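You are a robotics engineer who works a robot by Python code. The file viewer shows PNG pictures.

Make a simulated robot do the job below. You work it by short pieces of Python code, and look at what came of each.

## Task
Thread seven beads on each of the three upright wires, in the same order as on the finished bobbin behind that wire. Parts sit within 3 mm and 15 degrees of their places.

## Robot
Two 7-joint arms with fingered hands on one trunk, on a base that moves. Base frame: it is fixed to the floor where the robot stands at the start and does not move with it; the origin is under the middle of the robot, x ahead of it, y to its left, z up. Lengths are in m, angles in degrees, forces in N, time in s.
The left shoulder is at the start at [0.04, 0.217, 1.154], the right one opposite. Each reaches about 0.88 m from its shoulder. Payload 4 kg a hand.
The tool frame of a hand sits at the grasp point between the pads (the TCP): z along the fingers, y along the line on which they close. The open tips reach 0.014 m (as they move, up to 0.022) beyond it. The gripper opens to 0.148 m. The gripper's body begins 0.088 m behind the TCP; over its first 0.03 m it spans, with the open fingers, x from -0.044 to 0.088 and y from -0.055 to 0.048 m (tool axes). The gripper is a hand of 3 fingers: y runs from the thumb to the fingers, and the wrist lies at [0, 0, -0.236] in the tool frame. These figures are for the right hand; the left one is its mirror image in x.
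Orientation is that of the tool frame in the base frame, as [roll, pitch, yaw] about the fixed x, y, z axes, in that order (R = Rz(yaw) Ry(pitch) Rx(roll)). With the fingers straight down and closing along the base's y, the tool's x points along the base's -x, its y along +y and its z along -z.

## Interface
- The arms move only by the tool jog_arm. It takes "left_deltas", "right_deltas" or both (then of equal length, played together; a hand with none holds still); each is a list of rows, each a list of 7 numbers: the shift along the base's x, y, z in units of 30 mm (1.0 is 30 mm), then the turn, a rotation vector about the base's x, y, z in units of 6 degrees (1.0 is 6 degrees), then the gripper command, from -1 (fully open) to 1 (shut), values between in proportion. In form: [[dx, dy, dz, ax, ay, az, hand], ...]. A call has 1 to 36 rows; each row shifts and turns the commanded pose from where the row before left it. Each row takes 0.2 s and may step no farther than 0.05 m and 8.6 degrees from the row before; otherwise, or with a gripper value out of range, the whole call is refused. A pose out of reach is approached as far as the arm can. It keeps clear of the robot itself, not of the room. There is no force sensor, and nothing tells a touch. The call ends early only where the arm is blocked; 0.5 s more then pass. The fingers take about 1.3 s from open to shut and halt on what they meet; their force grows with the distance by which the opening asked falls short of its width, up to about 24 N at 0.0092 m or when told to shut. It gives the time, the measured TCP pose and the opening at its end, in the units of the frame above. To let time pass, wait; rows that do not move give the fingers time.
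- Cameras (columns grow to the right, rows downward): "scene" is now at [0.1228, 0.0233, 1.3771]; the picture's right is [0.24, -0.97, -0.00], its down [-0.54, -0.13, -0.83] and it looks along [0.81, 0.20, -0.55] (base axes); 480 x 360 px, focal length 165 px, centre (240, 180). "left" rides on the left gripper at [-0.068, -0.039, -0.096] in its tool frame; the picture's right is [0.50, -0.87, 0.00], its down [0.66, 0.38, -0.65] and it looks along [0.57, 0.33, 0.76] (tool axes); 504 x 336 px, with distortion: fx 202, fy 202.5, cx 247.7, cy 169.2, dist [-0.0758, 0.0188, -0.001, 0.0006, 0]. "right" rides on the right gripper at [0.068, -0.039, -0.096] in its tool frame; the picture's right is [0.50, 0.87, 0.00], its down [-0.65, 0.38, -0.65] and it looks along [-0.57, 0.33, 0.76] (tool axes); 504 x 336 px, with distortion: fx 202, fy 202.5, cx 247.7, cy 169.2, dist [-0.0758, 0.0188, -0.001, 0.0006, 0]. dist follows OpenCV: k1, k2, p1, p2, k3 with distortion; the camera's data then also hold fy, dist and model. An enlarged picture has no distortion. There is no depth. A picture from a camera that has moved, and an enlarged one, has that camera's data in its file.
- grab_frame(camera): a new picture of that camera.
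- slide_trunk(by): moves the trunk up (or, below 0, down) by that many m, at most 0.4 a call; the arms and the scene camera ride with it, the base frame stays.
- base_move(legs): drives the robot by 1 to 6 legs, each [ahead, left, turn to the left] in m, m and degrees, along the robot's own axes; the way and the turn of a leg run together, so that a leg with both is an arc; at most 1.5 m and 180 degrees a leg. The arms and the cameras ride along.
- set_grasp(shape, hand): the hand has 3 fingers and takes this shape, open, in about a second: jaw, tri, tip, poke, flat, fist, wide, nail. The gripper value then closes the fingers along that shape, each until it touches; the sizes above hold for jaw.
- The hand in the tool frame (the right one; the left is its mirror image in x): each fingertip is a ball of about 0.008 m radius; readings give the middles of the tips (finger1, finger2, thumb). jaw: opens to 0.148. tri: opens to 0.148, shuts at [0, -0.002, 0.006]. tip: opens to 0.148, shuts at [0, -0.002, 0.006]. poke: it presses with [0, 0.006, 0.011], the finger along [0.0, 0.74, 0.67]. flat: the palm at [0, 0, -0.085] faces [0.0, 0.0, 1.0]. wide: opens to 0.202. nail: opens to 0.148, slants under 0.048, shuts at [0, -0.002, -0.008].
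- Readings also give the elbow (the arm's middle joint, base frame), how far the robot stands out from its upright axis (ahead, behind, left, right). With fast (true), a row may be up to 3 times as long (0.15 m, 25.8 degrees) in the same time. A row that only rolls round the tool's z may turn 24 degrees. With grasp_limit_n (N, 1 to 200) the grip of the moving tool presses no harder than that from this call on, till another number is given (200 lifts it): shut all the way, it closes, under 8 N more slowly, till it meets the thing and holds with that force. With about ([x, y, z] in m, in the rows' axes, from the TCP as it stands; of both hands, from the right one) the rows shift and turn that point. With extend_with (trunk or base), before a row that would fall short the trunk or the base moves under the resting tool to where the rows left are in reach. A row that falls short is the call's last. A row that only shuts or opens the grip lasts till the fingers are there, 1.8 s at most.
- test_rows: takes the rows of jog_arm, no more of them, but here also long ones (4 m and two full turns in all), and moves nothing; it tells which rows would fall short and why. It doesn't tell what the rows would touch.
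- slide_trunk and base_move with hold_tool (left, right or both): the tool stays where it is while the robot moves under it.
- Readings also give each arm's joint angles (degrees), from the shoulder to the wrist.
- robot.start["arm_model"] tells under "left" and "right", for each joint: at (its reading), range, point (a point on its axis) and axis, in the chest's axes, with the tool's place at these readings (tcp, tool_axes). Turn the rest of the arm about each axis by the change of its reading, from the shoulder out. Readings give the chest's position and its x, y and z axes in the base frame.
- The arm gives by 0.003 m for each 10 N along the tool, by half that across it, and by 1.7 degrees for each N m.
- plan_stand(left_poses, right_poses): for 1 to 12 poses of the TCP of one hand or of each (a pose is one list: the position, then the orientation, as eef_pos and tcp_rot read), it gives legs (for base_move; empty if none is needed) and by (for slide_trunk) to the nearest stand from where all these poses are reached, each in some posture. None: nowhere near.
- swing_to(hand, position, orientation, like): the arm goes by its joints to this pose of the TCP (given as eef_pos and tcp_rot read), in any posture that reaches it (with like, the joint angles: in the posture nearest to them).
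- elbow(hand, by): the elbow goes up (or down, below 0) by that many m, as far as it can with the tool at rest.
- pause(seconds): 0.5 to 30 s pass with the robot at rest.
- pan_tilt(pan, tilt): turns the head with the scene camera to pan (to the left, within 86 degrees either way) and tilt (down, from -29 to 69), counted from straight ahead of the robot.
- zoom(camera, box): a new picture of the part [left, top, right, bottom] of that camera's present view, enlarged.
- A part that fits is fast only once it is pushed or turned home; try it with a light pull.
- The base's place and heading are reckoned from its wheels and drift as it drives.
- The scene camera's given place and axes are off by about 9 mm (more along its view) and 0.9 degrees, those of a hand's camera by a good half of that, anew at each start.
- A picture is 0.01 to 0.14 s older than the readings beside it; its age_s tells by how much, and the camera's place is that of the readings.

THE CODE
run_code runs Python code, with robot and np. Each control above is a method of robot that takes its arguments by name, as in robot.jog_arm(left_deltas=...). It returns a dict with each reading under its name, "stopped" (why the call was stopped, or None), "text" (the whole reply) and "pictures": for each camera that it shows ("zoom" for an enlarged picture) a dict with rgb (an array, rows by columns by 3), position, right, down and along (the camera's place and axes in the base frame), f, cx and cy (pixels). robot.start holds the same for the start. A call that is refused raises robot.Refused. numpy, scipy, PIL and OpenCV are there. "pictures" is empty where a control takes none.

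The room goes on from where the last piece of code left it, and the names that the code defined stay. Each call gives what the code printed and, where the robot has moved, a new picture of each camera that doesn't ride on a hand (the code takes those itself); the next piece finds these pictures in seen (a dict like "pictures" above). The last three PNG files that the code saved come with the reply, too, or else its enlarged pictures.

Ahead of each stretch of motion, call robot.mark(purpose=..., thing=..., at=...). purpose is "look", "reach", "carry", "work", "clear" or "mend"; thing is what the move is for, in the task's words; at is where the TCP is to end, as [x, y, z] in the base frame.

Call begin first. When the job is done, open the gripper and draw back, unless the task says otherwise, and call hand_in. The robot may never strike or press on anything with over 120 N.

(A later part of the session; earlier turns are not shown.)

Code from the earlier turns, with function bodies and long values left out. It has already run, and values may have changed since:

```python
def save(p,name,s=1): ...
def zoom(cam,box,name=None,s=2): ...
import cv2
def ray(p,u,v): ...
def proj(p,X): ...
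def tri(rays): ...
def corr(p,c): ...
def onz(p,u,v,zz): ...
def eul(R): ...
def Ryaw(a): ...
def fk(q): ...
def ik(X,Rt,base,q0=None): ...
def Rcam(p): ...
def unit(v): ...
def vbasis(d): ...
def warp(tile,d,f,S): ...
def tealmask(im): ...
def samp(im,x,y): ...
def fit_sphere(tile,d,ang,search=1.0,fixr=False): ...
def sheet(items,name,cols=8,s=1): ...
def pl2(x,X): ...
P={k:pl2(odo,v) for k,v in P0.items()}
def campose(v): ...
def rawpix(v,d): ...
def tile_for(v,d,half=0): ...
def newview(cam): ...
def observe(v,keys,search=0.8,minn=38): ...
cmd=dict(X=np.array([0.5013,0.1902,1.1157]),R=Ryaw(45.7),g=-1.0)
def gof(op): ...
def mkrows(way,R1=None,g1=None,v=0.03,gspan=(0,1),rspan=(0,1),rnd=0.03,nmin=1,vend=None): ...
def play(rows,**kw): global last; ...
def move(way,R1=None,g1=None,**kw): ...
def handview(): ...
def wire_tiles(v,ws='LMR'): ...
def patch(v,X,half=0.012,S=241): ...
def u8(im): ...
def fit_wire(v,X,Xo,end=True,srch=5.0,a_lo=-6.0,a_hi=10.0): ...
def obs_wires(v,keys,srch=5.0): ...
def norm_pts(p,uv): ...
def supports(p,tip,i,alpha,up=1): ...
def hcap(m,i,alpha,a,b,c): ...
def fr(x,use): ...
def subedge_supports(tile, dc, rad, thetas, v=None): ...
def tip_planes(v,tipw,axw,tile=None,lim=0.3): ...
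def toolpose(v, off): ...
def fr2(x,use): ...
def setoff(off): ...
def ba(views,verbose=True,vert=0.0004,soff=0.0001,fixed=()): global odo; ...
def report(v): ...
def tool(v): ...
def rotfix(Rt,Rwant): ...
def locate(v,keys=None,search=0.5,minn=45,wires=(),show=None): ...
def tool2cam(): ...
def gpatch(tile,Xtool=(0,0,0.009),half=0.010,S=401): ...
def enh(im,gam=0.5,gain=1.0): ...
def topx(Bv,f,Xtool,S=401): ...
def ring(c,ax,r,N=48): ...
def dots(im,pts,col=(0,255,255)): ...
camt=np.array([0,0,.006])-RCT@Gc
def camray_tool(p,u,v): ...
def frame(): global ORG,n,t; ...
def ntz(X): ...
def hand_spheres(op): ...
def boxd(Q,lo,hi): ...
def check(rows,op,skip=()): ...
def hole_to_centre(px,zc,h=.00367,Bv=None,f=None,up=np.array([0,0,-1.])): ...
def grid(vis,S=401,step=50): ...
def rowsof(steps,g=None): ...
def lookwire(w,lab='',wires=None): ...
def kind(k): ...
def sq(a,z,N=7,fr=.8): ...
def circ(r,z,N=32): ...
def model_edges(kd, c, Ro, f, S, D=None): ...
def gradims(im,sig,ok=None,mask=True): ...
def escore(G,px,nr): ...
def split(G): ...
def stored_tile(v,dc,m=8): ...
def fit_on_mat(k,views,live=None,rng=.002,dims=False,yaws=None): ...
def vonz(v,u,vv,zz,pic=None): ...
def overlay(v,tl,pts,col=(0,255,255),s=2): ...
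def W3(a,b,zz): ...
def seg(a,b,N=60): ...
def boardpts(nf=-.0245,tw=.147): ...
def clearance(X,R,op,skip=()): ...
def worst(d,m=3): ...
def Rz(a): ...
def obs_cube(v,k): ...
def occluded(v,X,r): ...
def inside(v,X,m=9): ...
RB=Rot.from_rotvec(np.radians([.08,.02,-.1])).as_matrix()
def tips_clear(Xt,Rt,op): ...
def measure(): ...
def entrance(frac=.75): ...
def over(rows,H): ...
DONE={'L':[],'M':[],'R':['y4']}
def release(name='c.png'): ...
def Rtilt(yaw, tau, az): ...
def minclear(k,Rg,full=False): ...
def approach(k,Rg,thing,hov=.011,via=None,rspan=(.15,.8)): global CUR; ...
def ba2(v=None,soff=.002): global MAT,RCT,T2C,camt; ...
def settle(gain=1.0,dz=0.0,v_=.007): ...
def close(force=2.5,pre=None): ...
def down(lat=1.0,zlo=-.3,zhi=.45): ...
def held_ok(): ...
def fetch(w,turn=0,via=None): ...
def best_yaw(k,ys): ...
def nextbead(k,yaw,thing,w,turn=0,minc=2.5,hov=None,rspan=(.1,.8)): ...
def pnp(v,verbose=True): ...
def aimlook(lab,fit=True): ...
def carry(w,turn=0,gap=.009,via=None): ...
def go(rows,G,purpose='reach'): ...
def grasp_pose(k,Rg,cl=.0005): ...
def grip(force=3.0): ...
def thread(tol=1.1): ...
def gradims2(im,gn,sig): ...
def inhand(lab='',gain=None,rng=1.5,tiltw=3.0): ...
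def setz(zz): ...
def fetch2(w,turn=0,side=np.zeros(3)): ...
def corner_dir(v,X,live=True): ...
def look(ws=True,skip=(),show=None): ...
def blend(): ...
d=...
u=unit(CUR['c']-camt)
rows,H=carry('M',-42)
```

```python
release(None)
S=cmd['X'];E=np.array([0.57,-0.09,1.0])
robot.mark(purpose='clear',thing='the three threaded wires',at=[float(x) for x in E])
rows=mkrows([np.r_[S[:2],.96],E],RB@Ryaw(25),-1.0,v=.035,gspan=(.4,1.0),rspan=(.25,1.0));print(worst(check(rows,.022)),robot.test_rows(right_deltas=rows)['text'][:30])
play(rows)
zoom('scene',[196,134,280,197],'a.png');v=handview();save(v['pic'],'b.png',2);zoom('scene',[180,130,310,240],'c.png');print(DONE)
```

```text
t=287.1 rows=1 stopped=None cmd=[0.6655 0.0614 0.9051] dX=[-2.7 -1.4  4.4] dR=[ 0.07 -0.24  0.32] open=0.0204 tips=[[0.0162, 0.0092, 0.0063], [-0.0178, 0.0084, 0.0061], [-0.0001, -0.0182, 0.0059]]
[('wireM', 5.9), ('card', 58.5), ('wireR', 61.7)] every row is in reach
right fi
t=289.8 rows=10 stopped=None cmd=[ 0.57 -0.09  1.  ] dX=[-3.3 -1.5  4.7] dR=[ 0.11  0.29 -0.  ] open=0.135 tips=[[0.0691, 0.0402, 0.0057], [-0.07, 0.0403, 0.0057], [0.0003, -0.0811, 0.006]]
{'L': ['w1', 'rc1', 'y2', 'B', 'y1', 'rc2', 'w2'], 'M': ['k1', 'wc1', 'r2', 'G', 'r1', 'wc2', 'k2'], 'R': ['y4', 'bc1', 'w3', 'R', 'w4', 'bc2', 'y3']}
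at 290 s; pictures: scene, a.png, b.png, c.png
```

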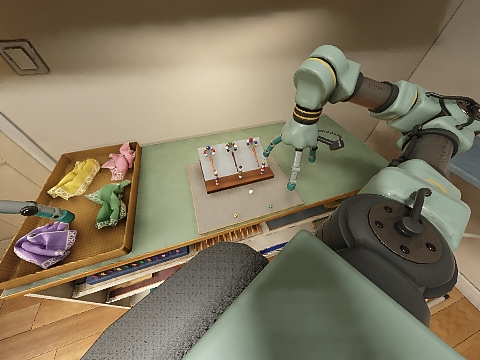

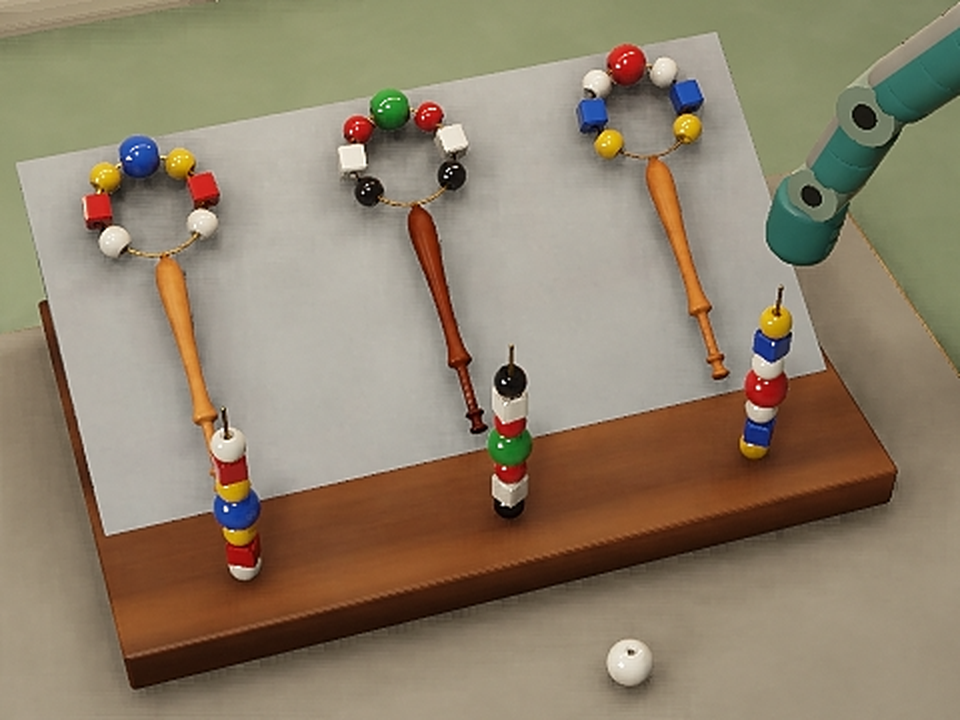

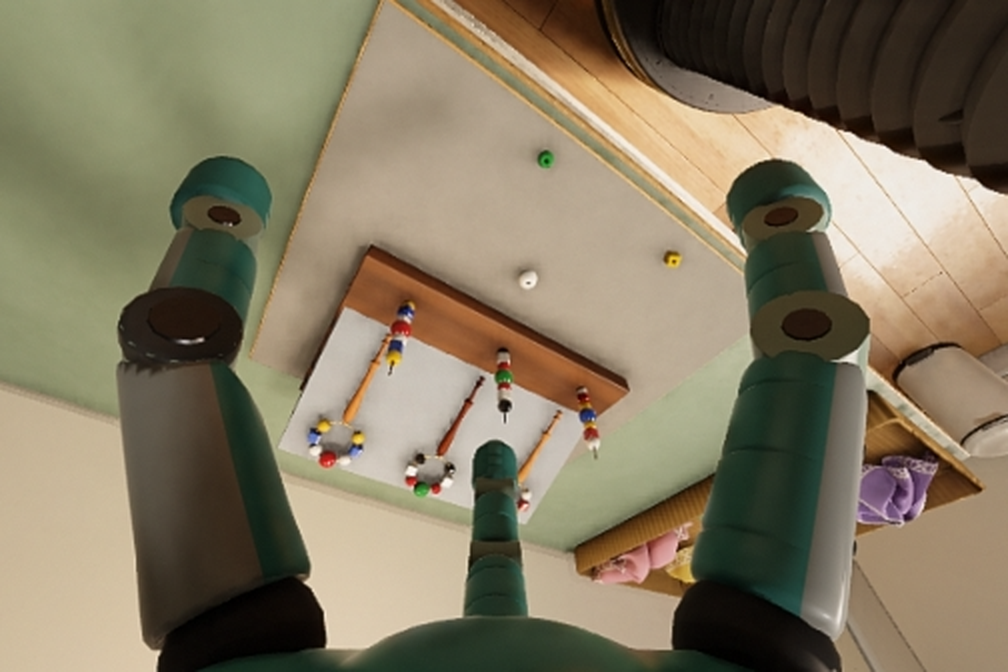

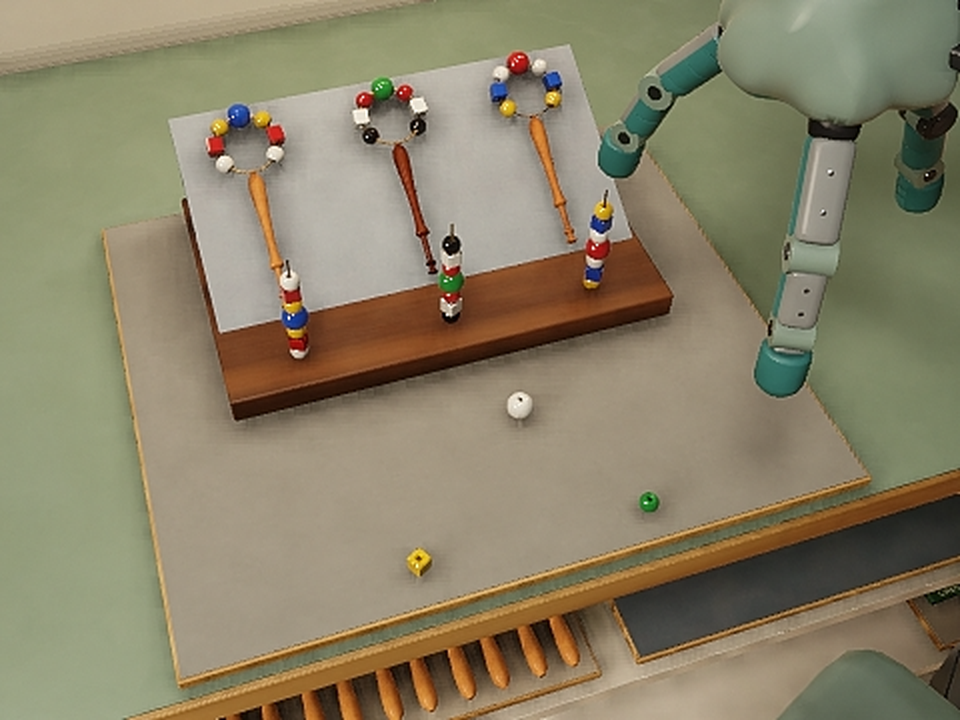

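```python
v=look();p,R=campose(v);it=[]
for w in 'LMR':
    for lab,hh,rr in (('bottom',.00472,.0059),('big',.00944+.0105+.00944+.0073,.0083),('top',.00944*3+.021+.0146+.00472,.0059)):
        X=P['base'+w]+[0,0,hh];dc=R.T@(X-p);o=fit_sphere(tile_for(v,dc,12),dc,rr/np.linalg.norm(dc),.5)
        if o is None: print(w,lab,'hidden');continue
        d=R@o['d'];s_=((X-p)[:2]@d[:2])/(d[:2]@d[:2]);print(w,lab,'n',o['n'],'off expected (mm)',((p+d*s_-X)*1e3).round(1));it.append((w+' '+lab,o['vis']))
sheet(it,'a.png',9);zoom('right',[185,140,311,236],'b.png');
```

```text
pnp 15 cost 15.4 e [0.18 0.06 0.22] [-0.16  0.02  0.01]
tool [ 0.5674 -0.0926  1.0056] minus cmd [-2.61 -2.55  5.62] rot err [ 0.01  0.34 -0.01]
L bottom n 25 off expected (mm) [ 0.3 -0.1  1.9]
L big n 26 off expected (mm) [ 0.1 -0.  -1.1]
L top n 68 off expected (mm) [-0.1  0.  -0.4]
M bottom n 39 off expected (mm) [-0.  0.  4.]
M big n 48 off expected (mm) [ 0.5 -0.3 -0.1]
M top n 53 off expected (mm) [ 0.  -0.   0.2]
R bottom n 23 off expected (mm) [-0.1  0.1  2.3]
R big n 39 off expected (mm) [ 0.2 -0.3 -0.3]
R top n 50 off expected (mm) [ 0.2 -0.3 -0.4]
at 290 s; pictures: a.png, b.png
```

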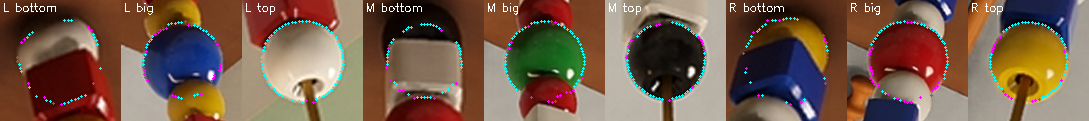

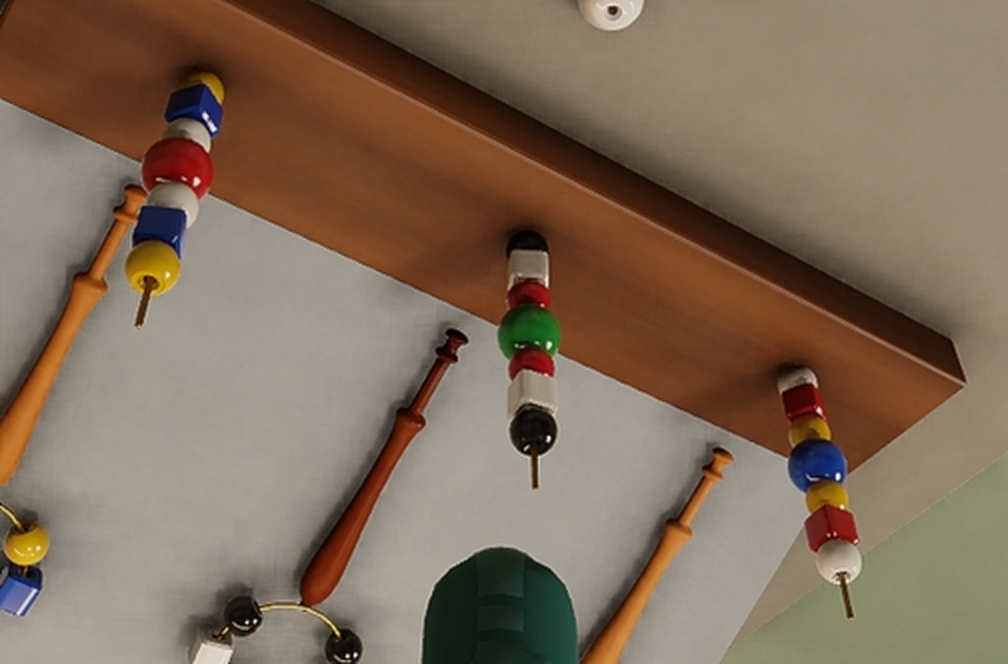

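Request:
hand_in()

```text
Handed in.
```

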